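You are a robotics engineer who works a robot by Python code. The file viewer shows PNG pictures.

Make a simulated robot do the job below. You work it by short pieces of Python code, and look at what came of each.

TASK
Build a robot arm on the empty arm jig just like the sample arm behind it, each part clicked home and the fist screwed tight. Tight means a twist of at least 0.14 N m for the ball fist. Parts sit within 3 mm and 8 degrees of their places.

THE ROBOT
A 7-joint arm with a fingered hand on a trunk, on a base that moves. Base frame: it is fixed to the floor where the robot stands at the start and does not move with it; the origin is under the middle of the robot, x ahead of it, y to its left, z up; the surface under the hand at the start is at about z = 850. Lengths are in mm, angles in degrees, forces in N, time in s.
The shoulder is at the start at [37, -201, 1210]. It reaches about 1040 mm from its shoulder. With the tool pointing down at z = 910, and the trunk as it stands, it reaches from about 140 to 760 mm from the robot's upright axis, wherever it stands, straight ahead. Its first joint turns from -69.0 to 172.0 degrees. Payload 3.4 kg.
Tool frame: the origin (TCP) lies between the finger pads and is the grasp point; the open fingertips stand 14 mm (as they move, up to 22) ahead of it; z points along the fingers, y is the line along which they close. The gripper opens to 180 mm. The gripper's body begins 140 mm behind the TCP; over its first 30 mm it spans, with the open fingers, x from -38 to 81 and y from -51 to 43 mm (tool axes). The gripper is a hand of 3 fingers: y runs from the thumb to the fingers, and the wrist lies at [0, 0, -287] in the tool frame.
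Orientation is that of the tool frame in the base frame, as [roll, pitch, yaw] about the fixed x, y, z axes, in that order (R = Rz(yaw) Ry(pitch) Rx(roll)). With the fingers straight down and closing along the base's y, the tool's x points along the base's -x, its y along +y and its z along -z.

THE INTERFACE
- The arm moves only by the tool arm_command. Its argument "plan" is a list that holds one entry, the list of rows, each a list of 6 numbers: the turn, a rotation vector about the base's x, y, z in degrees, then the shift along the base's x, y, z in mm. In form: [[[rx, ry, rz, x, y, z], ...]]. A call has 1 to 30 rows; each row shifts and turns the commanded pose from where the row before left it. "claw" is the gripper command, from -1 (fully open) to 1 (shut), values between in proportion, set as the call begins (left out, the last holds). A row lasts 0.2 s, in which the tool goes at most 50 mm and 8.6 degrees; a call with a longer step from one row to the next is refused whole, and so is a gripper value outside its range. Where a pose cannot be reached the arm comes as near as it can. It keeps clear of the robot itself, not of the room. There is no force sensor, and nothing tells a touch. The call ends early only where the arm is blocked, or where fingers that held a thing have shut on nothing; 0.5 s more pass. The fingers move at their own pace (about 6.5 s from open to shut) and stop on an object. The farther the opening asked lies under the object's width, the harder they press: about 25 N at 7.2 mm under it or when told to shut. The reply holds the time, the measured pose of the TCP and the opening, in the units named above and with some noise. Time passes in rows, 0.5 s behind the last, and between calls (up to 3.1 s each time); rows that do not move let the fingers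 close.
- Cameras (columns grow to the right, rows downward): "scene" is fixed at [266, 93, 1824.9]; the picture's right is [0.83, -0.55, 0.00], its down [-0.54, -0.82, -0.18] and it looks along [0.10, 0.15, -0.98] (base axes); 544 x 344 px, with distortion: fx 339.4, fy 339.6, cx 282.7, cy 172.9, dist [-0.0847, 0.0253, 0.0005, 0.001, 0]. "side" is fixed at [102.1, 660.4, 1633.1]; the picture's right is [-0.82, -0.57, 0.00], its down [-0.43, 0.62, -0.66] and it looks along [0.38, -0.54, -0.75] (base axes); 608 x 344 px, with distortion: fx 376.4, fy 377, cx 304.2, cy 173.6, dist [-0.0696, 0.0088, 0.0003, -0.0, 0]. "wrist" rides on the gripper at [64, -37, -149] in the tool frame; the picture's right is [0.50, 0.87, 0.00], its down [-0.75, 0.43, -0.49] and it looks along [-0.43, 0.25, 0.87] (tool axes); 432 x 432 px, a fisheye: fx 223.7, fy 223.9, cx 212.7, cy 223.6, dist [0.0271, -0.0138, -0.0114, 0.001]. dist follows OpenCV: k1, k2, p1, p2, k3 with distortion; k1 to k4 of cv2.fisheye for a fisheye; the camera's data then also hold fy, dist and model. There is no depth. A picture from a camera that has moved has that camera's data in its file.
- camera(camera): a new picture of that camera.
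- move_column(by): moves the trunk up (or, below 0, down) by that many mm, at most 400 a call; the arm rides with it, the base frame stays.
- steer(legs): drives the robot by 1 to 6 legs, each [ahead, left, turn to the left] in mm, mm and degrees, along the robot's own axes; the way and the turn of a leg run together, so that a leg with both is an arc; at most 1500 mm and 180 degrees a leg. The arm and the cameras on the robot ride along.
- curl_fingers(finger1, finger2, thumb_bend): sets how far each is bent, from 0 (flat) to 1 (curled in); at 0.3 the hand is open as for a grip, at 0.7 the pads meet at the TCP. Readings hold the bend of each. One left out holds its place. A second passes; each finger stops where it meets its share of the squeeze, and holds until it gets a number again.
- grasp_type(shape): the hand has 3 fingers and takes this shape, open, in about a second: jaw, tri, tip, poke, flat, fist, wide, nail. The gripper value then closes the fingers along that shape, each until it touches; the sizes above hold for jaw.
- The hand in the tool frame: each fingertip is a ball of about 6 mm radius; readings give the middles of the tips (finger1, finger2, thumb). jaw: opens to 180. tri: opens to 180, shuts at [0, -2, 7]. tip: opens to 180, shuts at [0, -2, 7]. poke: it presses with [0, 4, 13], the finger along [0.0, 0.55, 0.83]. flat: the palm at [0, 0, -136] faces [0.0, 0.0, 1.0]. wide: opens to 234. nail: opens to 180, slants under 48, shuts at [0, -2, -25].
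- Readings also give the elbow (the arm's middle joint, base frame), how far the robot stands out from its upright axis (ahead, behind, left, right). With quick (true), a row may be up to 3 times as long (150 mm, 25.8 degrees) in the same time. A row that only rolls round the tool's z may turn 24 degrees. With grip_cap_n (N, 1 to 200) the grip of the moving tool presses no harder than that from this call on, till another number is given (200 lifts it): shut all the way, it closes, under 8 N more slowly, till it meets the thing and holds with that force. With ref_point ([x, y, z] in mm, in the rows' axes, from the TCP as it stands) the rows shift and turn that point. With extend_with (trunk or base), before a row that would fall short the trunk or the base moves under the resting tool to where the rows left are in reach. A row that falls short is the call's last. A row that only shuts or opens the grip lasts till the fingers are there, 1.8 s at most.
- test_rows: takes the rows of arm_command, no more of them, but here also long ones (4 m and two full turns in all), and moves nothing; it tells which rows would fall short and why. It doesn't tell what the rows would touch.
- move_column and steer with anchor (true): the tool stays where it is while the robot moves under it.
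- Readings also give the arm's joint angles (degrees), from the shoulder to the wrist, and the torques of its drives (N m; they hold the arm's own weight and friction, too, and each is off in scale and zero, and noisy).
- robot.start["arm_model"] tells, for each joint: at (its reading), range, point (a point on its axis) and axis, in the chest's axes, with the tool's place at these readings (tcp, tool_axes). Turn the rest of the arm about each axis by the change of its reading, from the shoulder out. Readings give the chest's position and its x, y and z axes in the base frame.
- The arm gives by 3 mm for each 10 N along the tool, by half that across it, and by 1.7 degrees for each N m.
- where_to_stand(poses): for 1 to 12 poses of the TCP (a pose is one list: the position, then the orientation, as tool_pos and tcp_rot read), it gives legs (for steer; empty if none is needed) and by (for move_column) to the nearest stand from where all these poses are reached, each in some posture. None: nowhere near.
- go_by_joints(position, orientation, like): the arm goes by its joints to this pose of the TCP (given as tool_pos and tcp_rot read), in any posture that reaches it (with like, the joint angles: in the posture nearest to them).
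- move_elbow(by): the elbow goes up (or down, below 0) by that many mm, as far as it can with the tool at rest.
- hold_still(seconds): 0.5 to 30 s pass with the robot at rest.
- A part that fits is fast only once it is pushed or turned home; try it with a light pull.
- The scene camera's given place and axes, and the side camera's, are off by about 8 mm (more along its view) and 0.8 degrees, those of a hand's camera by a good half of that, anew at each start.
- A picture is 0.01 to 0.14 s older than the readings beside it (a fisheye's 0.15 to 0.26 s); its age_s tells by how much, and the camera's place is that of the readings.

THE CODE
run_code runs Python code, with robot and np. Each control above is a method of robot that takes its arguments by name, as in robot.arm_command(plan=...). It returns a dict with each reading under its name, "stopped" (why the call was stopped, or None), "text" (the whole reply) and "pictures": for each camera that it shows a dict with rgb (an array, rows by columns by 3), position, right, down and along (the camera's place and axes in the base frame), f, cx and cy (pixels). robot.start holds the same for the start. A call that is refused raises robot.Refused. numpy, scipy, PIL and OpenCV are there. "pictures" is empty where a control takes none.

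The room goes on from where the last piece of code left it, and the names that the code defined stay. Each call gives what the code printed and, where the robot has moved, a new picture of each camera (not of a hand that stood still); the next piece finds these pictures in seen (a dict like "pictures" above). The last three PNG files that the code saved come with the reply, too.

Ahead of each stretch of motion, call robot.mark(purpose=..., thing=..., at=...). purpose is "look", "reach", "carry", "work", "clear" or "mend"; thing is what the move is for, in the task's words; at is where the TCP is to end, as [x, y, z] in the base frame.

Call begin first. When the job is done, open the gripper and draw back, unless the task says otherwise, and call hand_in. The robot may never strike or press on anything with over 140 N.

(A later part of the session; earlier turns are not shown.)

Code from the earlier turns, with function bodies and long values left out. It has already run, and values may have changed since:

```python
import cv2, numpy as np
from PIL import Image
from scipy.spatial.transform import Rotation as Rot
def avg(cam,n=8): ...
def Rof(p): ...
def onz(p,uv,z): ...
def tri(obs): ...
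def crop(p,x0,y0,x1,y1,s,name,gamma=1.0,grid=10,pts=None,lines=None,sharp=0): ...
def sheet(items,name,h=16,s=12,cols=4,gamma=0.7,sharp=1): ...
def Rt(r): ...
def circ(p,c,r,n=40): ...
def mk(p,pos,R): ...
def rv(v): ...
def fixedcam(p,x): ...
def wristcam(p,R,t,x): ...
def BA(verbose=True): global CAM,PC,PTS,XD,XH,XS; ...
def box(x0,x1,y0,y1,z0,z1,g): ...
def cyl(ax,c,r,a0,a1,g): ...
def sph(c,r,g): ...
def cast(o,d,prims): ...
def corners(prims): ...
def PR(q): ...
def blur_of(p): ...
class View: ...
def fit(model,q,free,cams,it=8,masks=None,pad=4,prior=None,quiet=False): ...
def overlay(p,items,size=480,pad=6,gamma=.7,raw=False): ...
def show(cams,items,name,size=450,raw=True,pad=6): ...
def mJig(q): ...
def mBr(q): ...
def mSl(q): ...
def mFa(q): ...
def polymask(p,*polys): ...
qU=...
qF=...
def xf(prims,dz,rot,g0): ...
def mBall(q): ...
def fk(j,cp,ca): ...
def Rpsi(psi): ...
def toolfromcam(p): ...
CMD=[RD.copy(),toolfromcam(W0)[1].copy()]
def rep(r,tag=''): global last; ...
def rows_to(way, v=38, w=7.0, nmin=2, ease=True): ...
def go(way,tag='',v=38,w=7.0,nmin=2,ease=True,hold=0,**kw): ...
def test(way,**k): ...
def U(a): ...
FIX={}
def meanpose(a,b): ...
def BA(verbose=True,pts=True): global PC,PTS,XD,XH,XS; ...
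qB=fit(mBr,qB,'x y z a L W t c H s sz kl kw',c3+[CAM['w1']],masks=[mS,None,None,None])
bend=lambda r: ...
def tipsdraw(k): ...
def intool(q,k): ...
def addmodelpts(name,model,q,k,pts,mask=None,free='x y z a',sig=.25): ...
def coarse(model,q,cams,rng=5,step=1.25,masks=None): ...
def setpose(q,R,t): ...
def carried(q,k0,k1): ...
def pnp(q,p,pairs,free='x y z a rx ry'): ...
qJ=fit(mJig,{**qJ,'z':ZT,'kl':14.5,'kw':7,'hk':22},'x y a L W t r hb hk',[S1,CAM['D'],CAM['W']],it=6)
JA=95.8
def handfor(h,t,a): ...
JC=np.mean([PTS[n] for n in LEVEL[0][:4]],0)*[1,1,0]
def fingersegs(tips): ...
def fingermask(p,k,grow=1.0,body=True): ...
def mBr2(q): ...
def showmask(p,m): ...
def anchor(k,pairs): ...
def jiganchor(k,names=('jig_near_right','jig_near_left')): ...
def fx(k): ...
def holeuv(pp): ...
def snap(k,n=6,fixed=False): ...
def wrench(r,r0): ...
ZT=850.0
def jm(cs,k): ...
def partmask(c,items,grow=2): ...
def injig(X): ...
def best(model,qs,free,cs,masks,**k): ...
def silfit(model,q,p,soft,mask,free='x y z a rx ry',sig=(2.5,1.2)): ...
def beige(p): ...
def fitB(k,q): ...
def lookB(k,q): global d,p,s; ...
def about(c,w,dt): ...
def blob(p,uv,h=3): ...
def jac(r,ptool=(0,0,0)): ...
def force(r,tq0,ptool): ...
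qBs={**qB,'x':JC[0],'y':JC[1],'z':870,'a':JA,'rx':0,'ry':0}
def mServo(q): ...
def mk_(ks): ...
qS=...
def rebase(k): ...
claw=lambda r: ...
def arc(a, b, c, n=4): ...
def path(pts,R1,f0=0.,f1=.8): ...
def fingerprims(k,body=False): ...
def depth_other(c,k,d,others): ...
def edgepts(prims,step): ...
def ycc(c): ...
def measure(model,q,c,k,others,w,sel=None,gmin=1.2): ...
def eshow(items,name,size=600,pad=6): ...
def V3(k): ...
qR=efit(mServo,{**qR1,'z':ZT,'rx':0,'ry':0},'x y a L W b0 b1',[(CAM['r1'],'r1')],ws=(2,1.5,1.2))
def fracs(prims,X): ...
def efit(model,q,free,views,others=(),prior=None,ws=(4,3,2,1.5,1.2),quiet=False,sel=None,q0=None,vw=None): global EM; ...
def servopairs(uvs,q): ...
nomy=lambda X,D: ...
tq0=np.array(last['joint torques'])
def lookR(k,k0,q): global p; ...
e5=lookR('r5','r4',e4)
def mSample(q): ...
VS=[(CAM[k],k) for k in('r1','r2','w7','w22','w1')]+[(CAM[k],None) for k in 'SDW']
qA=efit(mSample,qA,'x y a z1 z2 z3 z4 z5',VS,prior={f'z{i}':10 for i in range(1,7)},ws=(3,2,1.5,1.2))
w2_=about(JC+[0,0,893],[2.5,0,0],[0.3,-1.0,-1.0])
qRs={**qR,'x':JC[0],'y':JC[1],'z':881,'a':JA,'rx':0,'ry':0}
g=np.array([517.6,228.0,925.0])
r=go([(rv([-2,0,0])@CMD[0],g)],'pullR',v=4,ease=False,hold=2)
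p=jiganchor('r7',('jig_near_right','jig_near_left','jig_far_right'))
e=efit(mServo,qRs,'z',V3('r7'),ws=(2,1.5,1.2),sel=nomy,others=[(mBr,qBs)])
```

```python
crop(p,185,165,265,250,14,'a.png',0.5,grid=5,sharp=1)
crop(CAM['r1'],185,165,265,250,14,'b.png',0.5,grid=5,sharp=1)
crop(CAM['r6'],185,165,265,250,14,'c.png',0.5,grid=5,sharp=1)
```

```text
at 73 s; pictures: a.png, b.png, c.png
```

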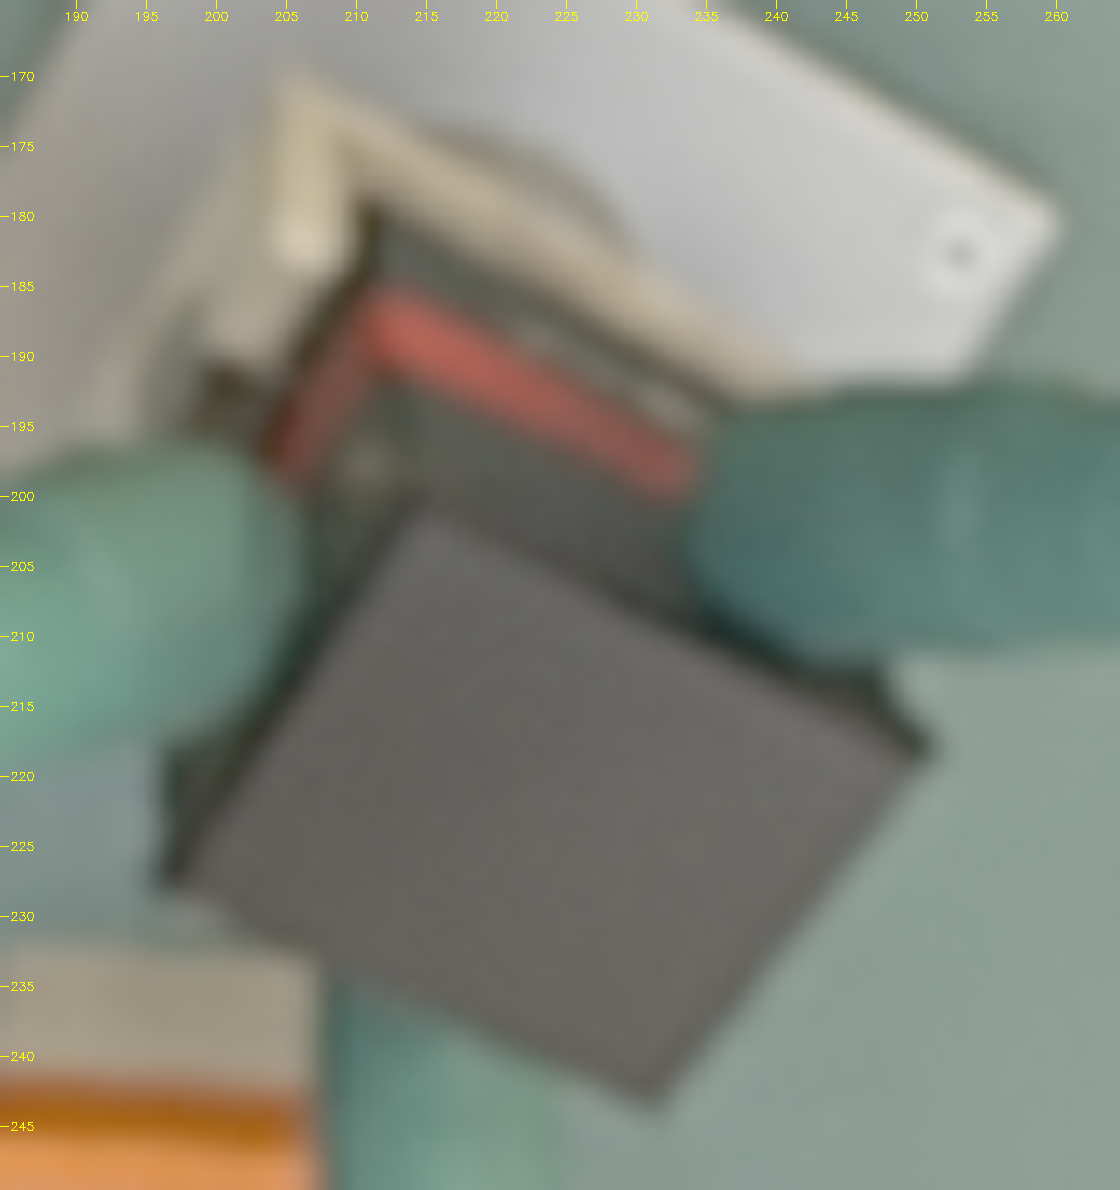

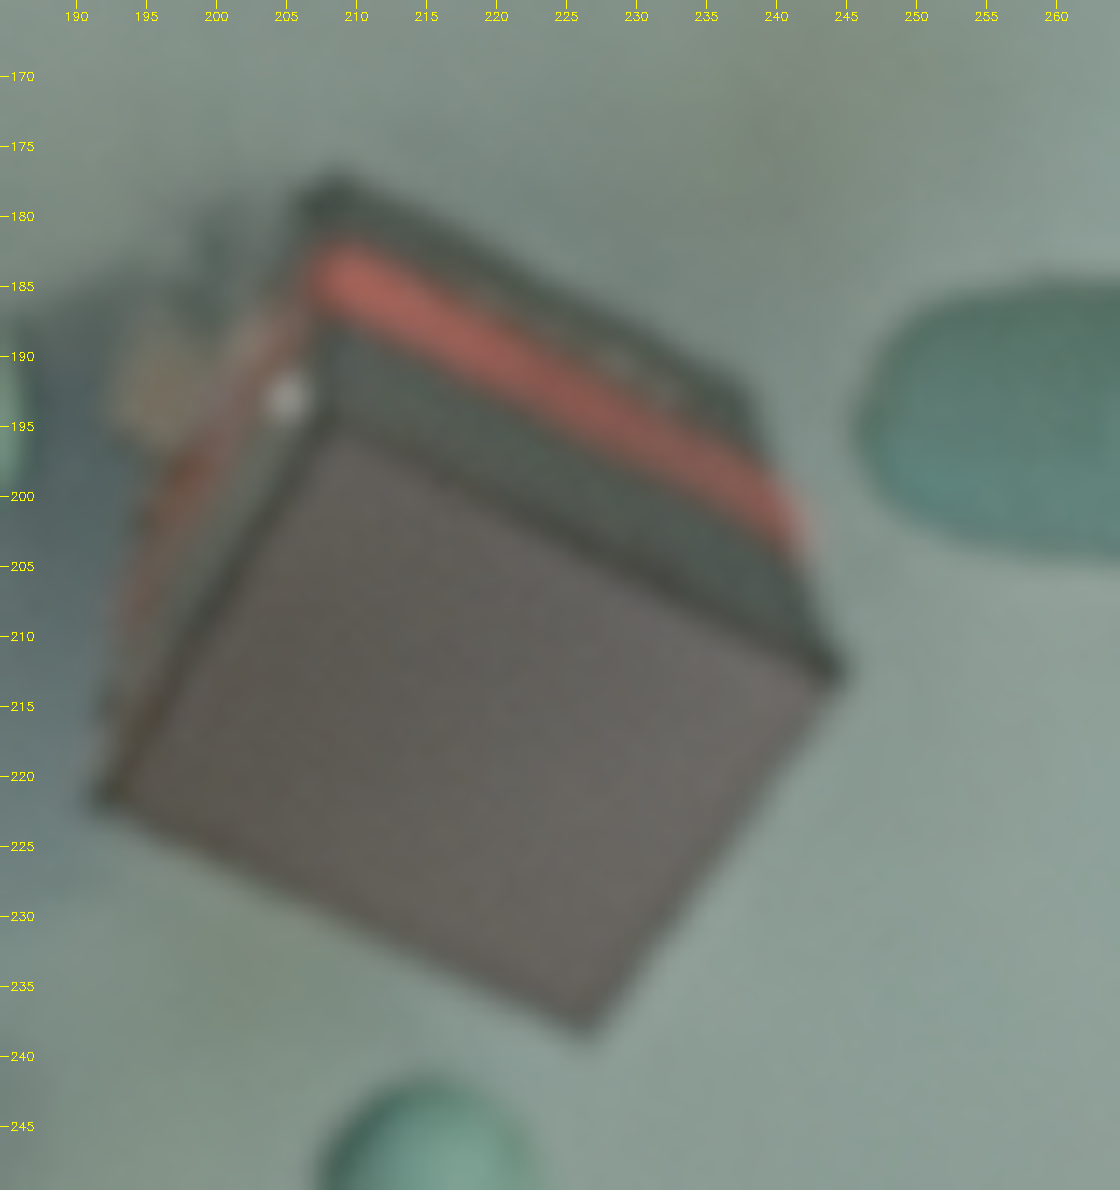

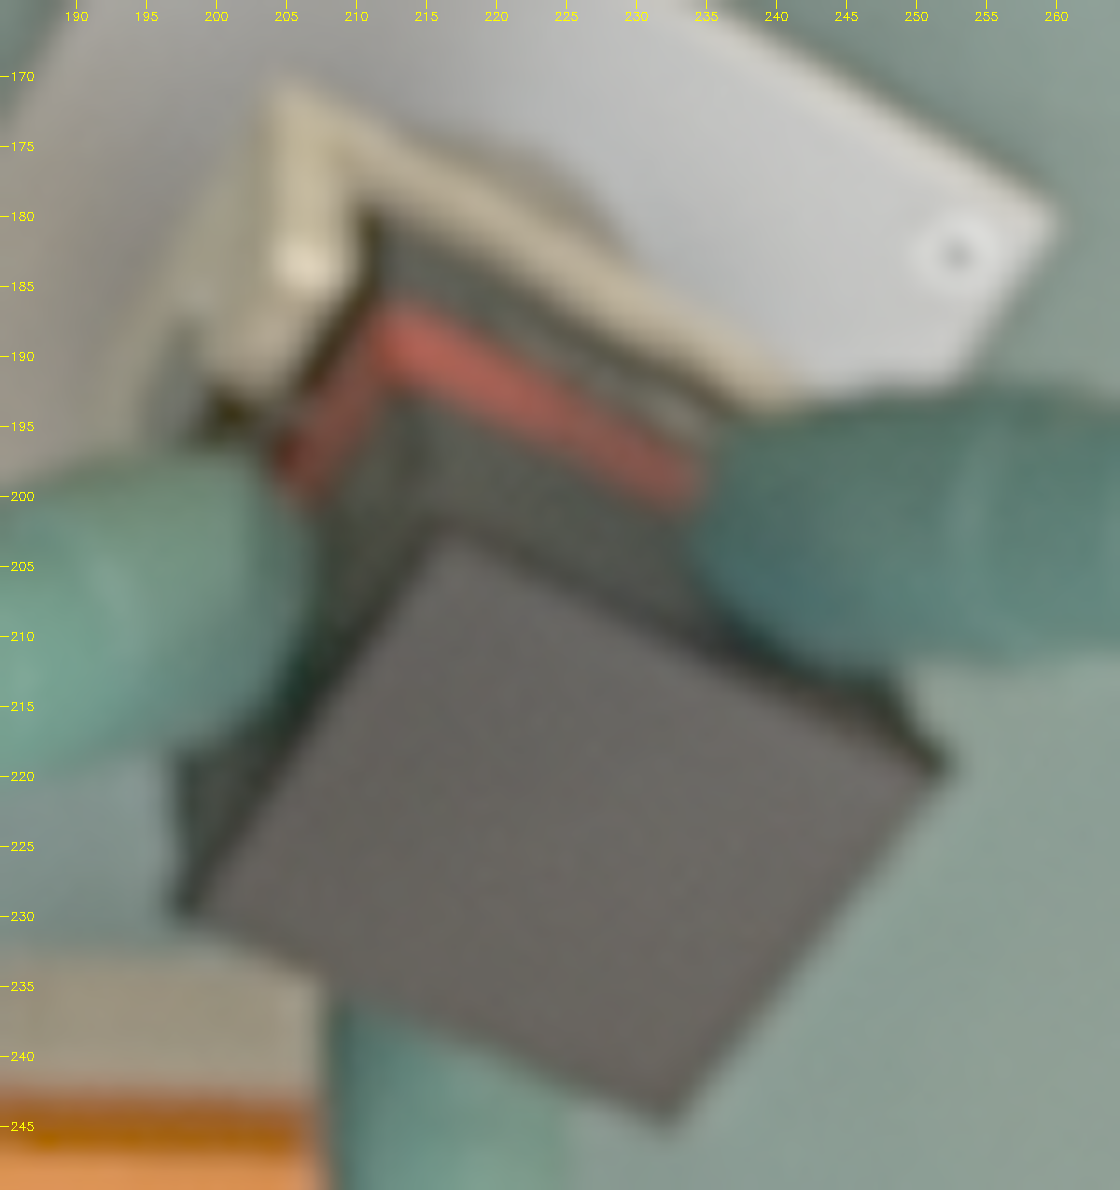

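```python
UV={'r1':[(190.6,222.5),(226.8,239.5),(245.8,212.75),(208.25,194.2),(208.5,176.1)],
'r6':[(196.8,230.1),(232.75,245.8),(253.25,219.5),(216.3,202.0),(211.1,178.7)],
'r7':[(195.97,228.3),(231.7,244.5),(252.0,218.25),(214.5,200.25),(211.1,178.25)]}
for k,z,q0_ in(('r1',850,qR),('r6',881.5,qRs),('r7',884.3,qRs)):
    print(k);a=pnp({**q0_,'rx':0,'ry':0},CAM[k],servopairs(UV[k],qR));a=pnp({**a,'z':z},CAM[k],servopairs(UV[k],qR),'x y a rx ry')
    R,t=PR(a);print(' top',injig(R@[0,0,46.3]+t),'pin',injig(R@[0,0,9.5]+t))
for k in('r5','r6','r7'): e=efit(mBr,qBs,'x y',[(CAM[k],k)],ws=(2,1.5,1.2),others=[(mServo,{**qRs,'z':883})])
print(np.degrees(Rot.from_matrix(CMD[0]@Rpsi(6).T).as_rotvec()))
```

```text
r1
pnp [604.17 449.08 852.63 105.18   0.71  -1.18] 0.6
pnp [604.87 449.82 105.17   0.43  -0.97] 1.0
 top [ 208.16 -110.58  896.29] pin [ 208.37 -111.23  859.5 ]
r6
pnp [514.26 230.66 883.49  95.28  -1.63  -0.94] 0.8
pnp [514.89 231.38  95.32  -1.77  -0.73] 0.9
 top [  1.67   0.64 927.77] pin [  0.5    0.29 890.99]
r7
pnp [514.   230.86 885.88  95.79  -1.99  -0.63] 0.7
pnp [514.49 231.35  95.81  -2.11  -0.47] 0.9
 top [  1.94   0.81 930.57] pin [  0.57   0.64 893.79]
E x=514.14(0.29) y=231.11(0.15) n [38] mad 0.08
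E x=514.89(0.22) y=231.25(0.12) n [52] mad 0.10
E x=514.74(0.21) y=231.36(0.13) n [37] mad 0.04
[0.99 0.03 0.02]
at 73 s; pictures: none, as the robot has not moved
```

```python
w1_=about(JC+[0,0,893.8],[2.6,0,0],[0.2,-0.6,-0.5]);w2_=(w1_[0],w1_[1]+[0,0,-12.5])
robot.mark(purpose='work',thing='red servo of the robot arm',at=w2_[1].tolist())
r=go([w1_,w2_],'pressR',v=2.5,w=1.3,ease=False,hold=2);force(r,tq0,[2,2,28])
snap('r8',fixed=True);p=jiganchor('r8',('jig_near_right','jig_near_left','jig_far_right'))
e=efit(mServo,qRs,'x y z a rx ry',V3('r8'),ws=(3,2,1.5,1.2),sel=nomy,others=[(mBr,qBs)]);eshow([(mServo,e),(mBr,qBs)],'b.png')
Image.fromarray(np.hstack([crop(FIX[k][1],255,170,295,215,12,None,.7,sharp=1) for k in('r6','r7','r8')])).save('a.png')
crop(p,185,165,265,250,14,'c.png',0.5,grid=5,sharp=1)
```

```text
pressR t 74.8 stop None pos [516.7 227.5 921.3] d [-1.1  1.5  9.5] drot [-0.04 -0.26 -0.11]
   gap 29.8 bend [0.63, 0.65, 0.64] tips [[19.1, 12.0, 6.9], [-16.4, 9.5, 6.7], [0.9, -15.3, 3.7]] 
   j [101.5, 33.4, -101.4, 95.6, -82.5, 79.3, 144.8] tq [12.38, 1.19, 2.97, 1.49, -0.64, 0.0, 0.21]
   F by hand [  0.8   1.4 -17.9]
r8 tool [516.25 227.47 921.54] cam d [-1.99  1.46  9.95] [ 0.09 -0.2  -0.12]
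anchor [ 0.85 -0.26 -0.24 -0.01 -0.02  0.02] res [ 0.02 -0.01 -0.12 -0.04  0.05  0.07] tool [517.11 227.21 921.3 ] vs cmd [-0.69  1.23  9.47]
E x=514.47(0.13) y=231.98(0.37) z=883.09(0.29) a=96.15(0.27) rx=-0.32(0.57) ry=0.35(0.13) n [148, 16, 38] mad 0.16
at 75 s; pictures: scene, wrist, side, b.png, a.png, c.png
```

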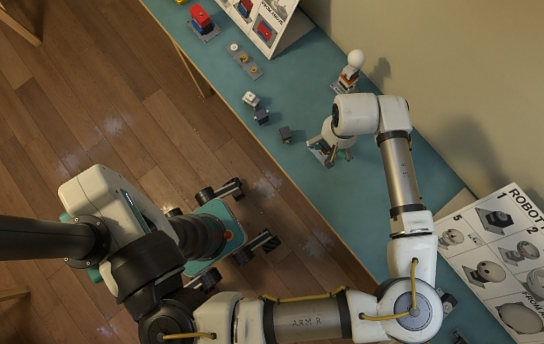

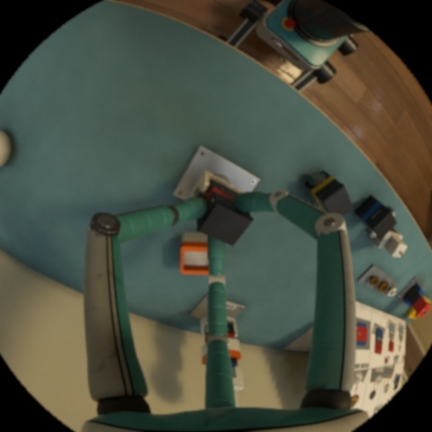

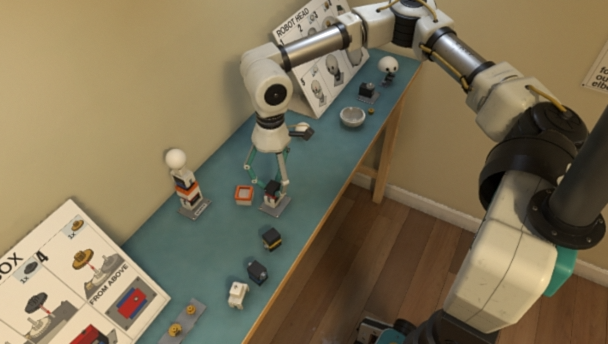

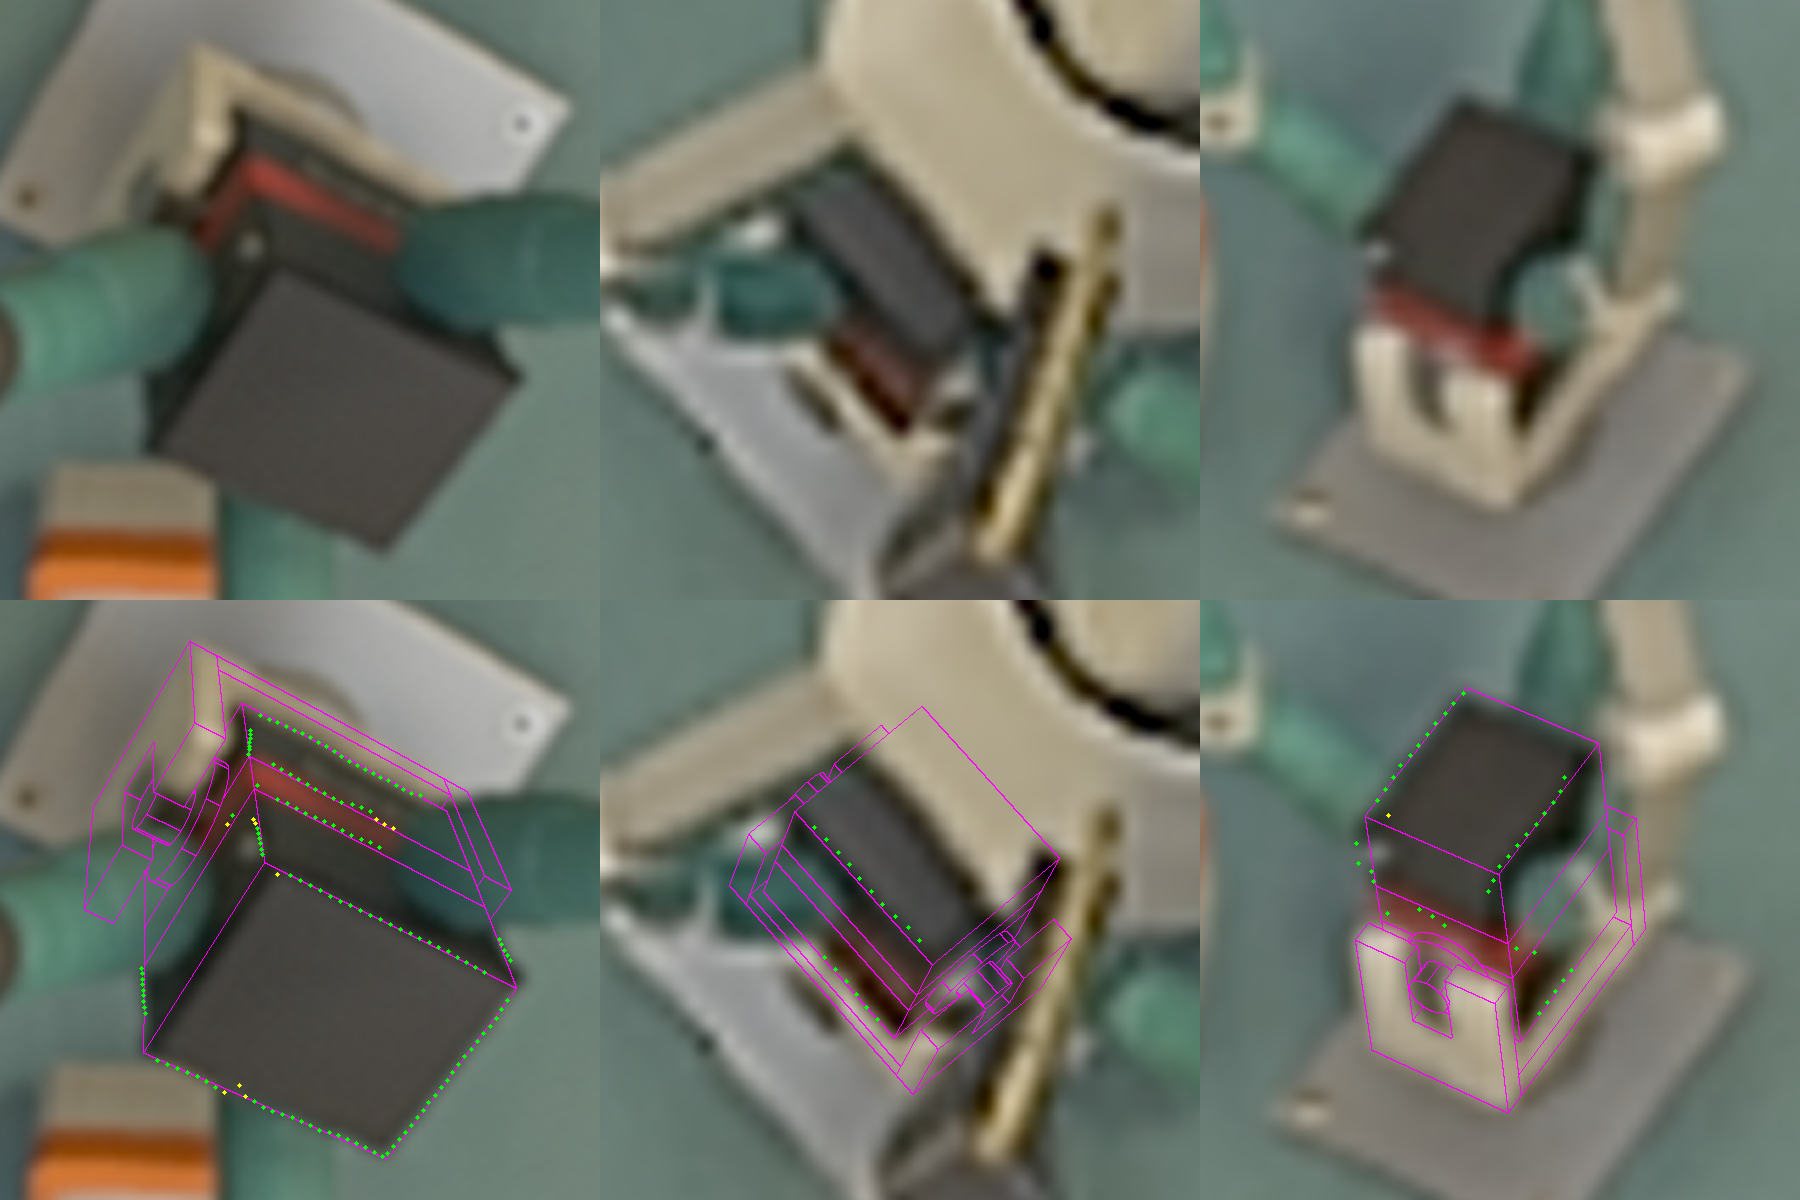

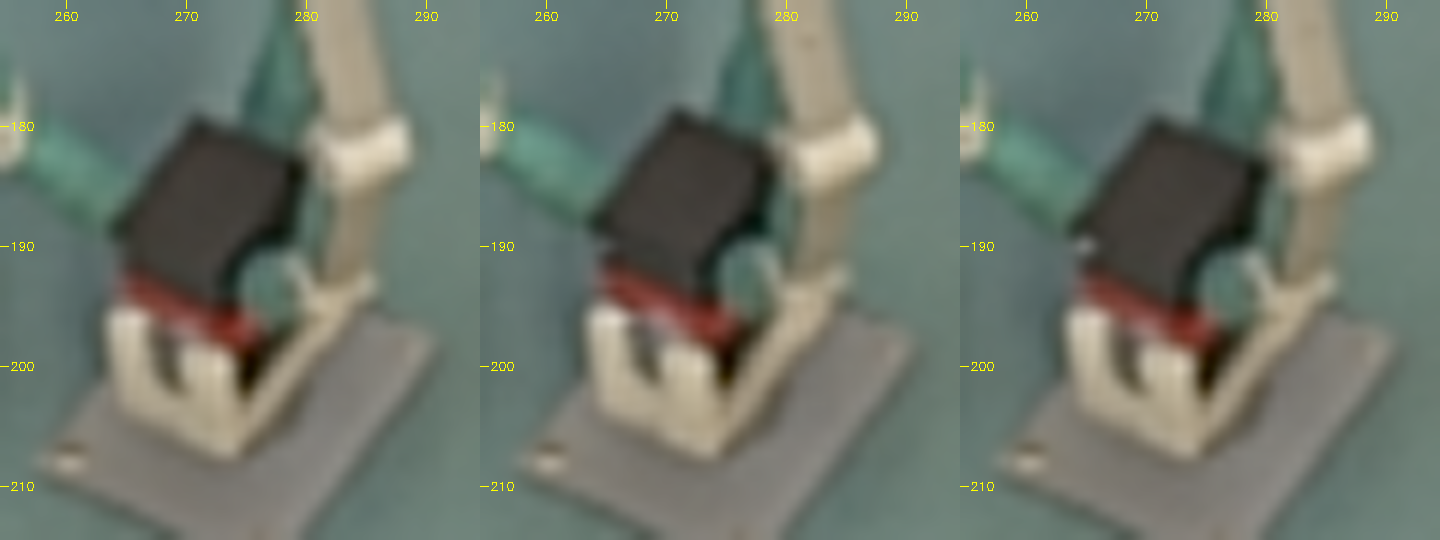

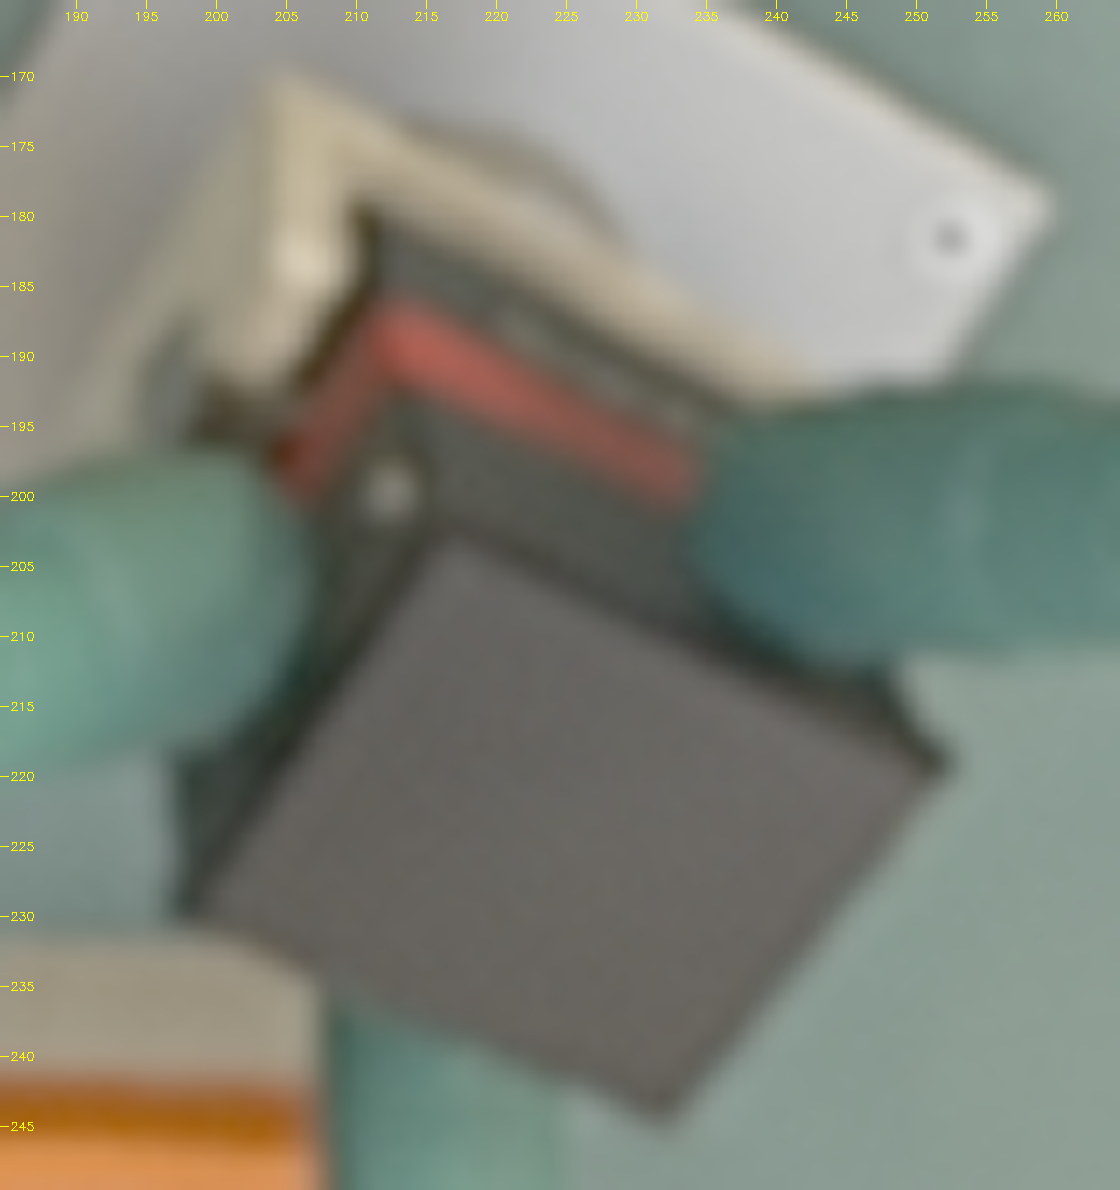

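```python
g=CMD[1]+[0.2,-0.5,-5]
robot.mark(purpose='work',thing='red servo of the robot arm',at=g.tolist())
r=go([(CMD[0],g)],'pressR',v=1.7,ease=False,hold=1);force(r,tq0,[2,2,28])
def lookR2(k,prev):
    global p
    snap(k,fixed=True);p=jiganchor(k,('jig_near_right','jig_near_left','jig_far_right'))
    e=efit(mServo,qRs,'x y z a rx ry',V3(k),ws=(3,2,1.5,1.2),sel=nomy,others=[(mBr,qBs)]);eshow([(mServo,e),(mBr,qBs)],'b.png')
    Image.fromarray(np.hstack([crop(FIX[k][1],255,170,295,215,12,None,.7,sharp=1) for k in prev+[k]])).save('a.png')
    crop(p,185,165,265,250,14,'c.png',0.5,grid=5,sharp=1);return e
e=lookR2('r9',['r7','r8'])
```

```text
pressR t 75.8 stop None pos [517.  227.4 919.9] d [-1.   1.9 13.1] drot [ 0.07 -0.35 -0.11]
   gap 30.5 bend [0.63, 0.65, 0.64] tips [[19.1, 12.0, 6.9], [-15.5, 9.9, 5.8], [-0.4, -13.7, 4.1]] 
   j [101.3, 33.4, -101.4, 95.4, -82.5, 79.2, 144.6] tq [8.67, -0.04, 0.25, 0.98, -1.55, -0.14, 0.32]
   F by hand [  2.1   2.1 -26.2]
r9 tool [516.77 227.57 920.97] cam d [-1.46  2.26 15.21] [ 0.19 -0.26  0.02]
anchor [ 0.54 -0.55 -0.51 -0.02 -0.02 -0.  ] res [ 0.12  0.04 -0.15 -0.07 -0.04  0.02] tool [517.31 227.03 920.45] vs cmd [-0.69  1.54 13.63]
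E x=514.67(0.12) y=230.15(0.54) z=882.79(0.29) a=94.90(0.34) rx=-3.61(0.83) ry=0.08(0.16) n [152, 14, 34] mad 0.17
at 76 s; pictures: scene, wrist, side, b.png, a.png, c.png
```

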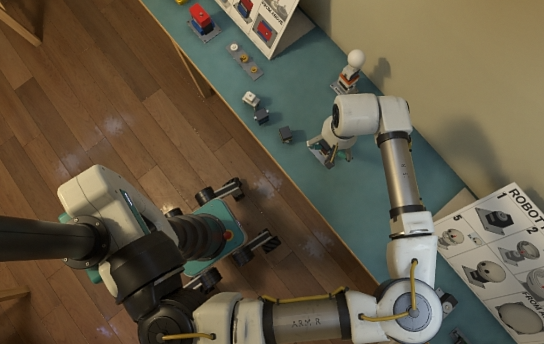

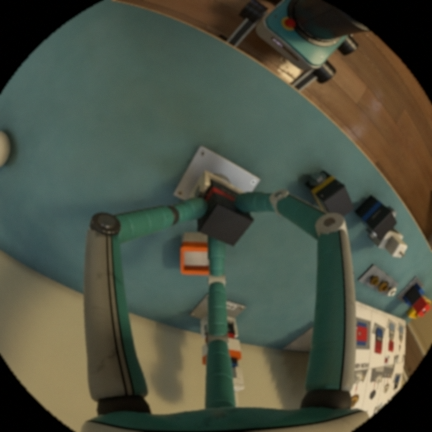

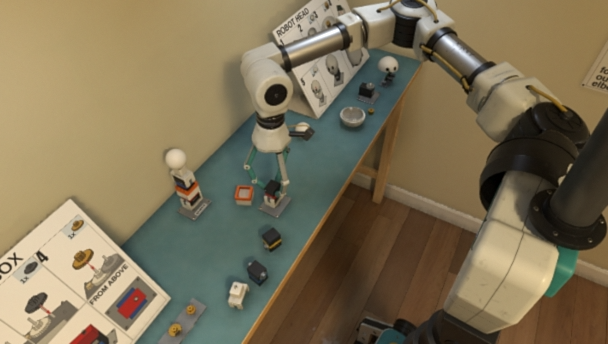

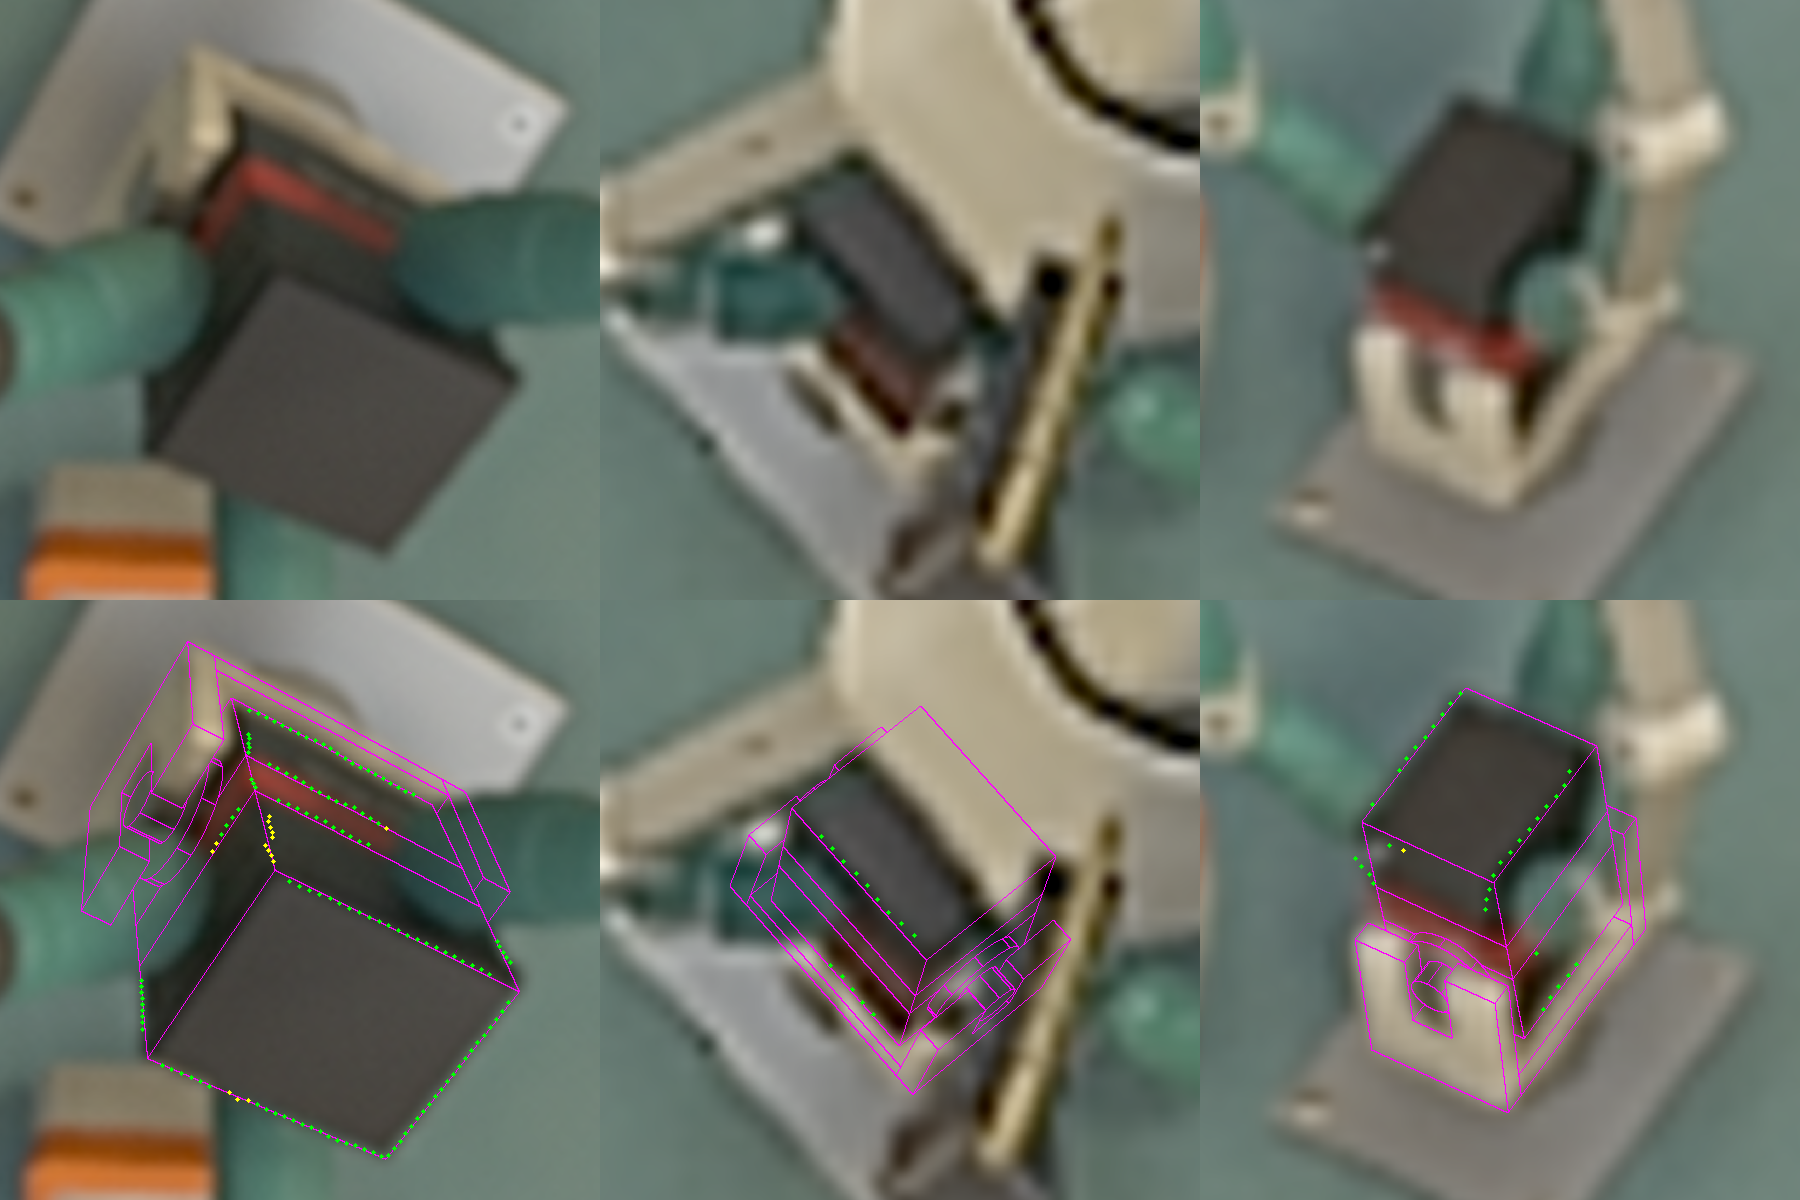

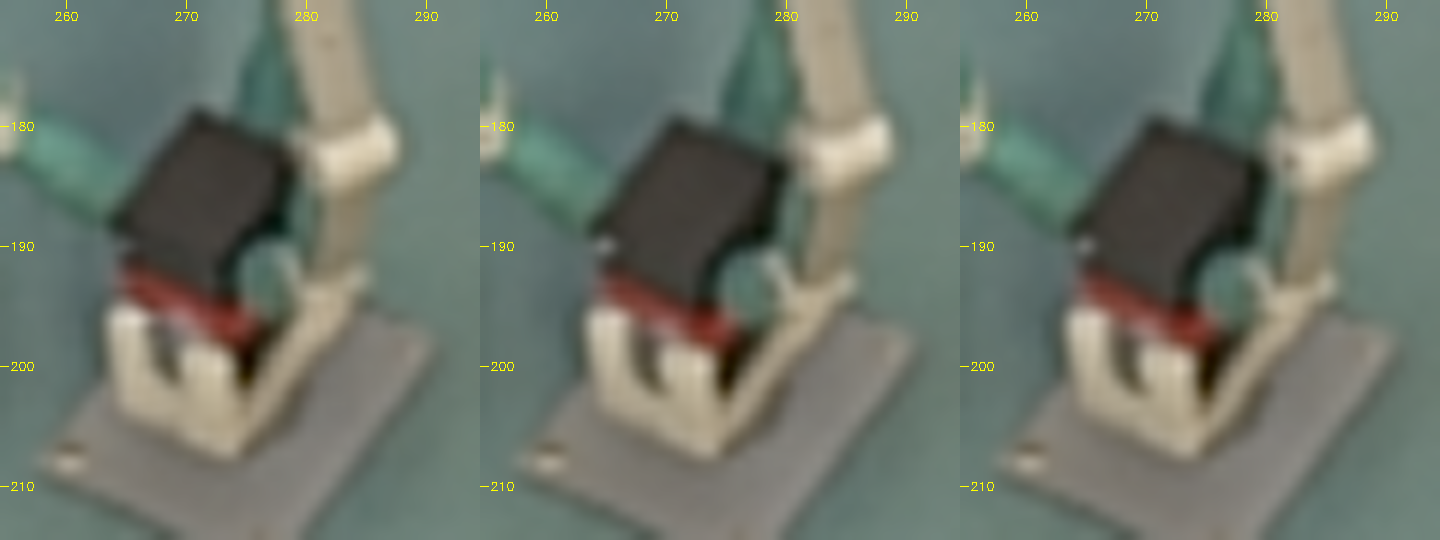

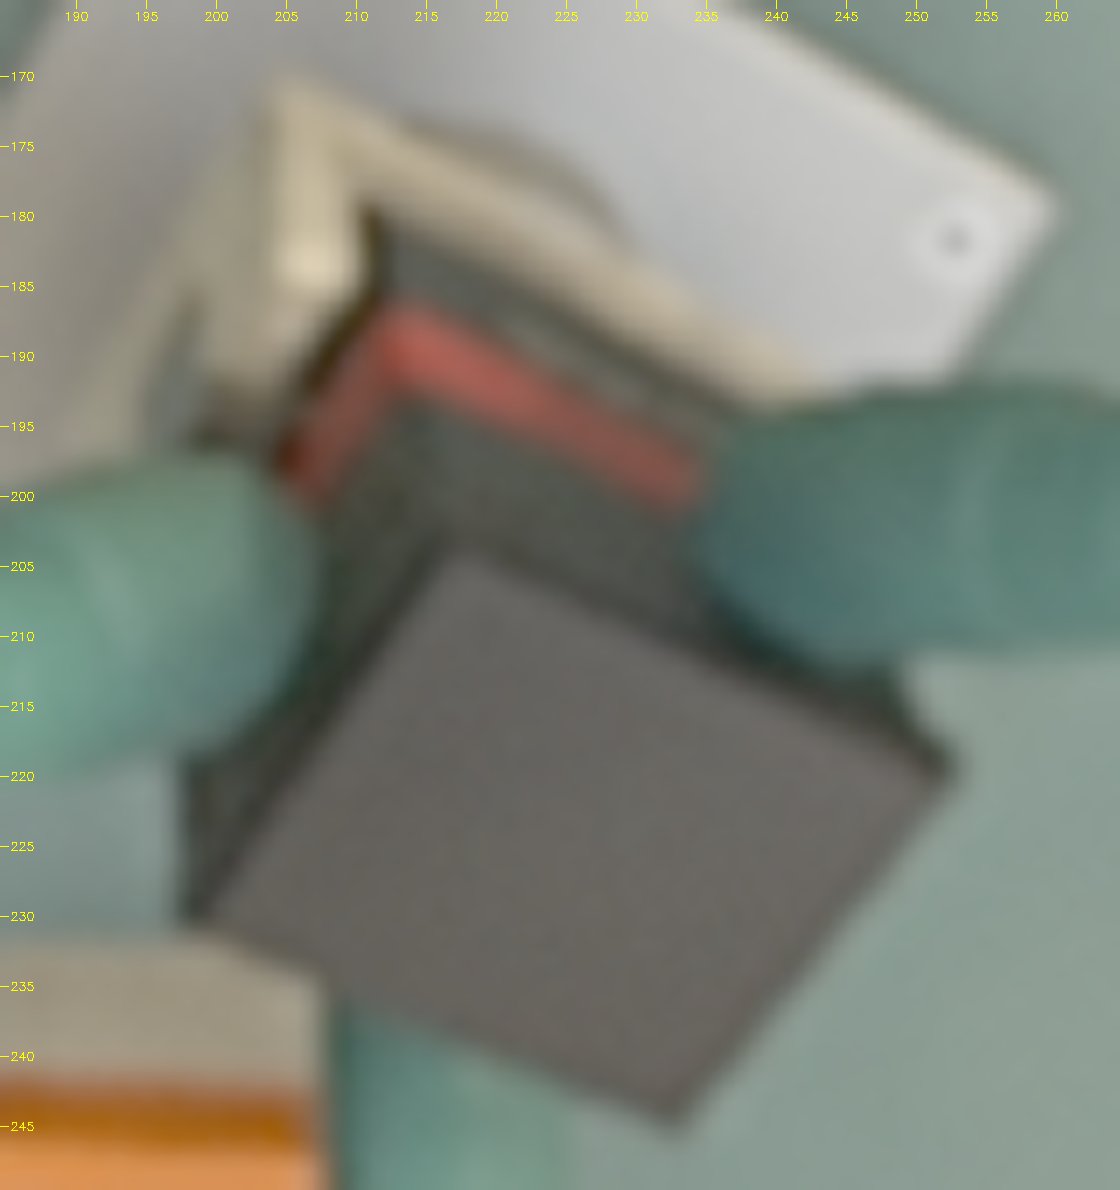

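```python
import inspect
ps=avg('side',10);pc=avg('scene',10);pw=avg('wrist',6)
Image.fromarray(crop(ps,150,60,400,260,5,None,.8,sharp=1)).save('a.png')
Image.fromarray(crop(pc,200,30,400,200,6,None,.8,sharp=1)).save('b.png')
Image.fromarray(crop(pw,0,0,432,432,2.5,None,.7)).save('c.png')
```

```text
at 76 s; pictures: a.png, b.png, c.png
```

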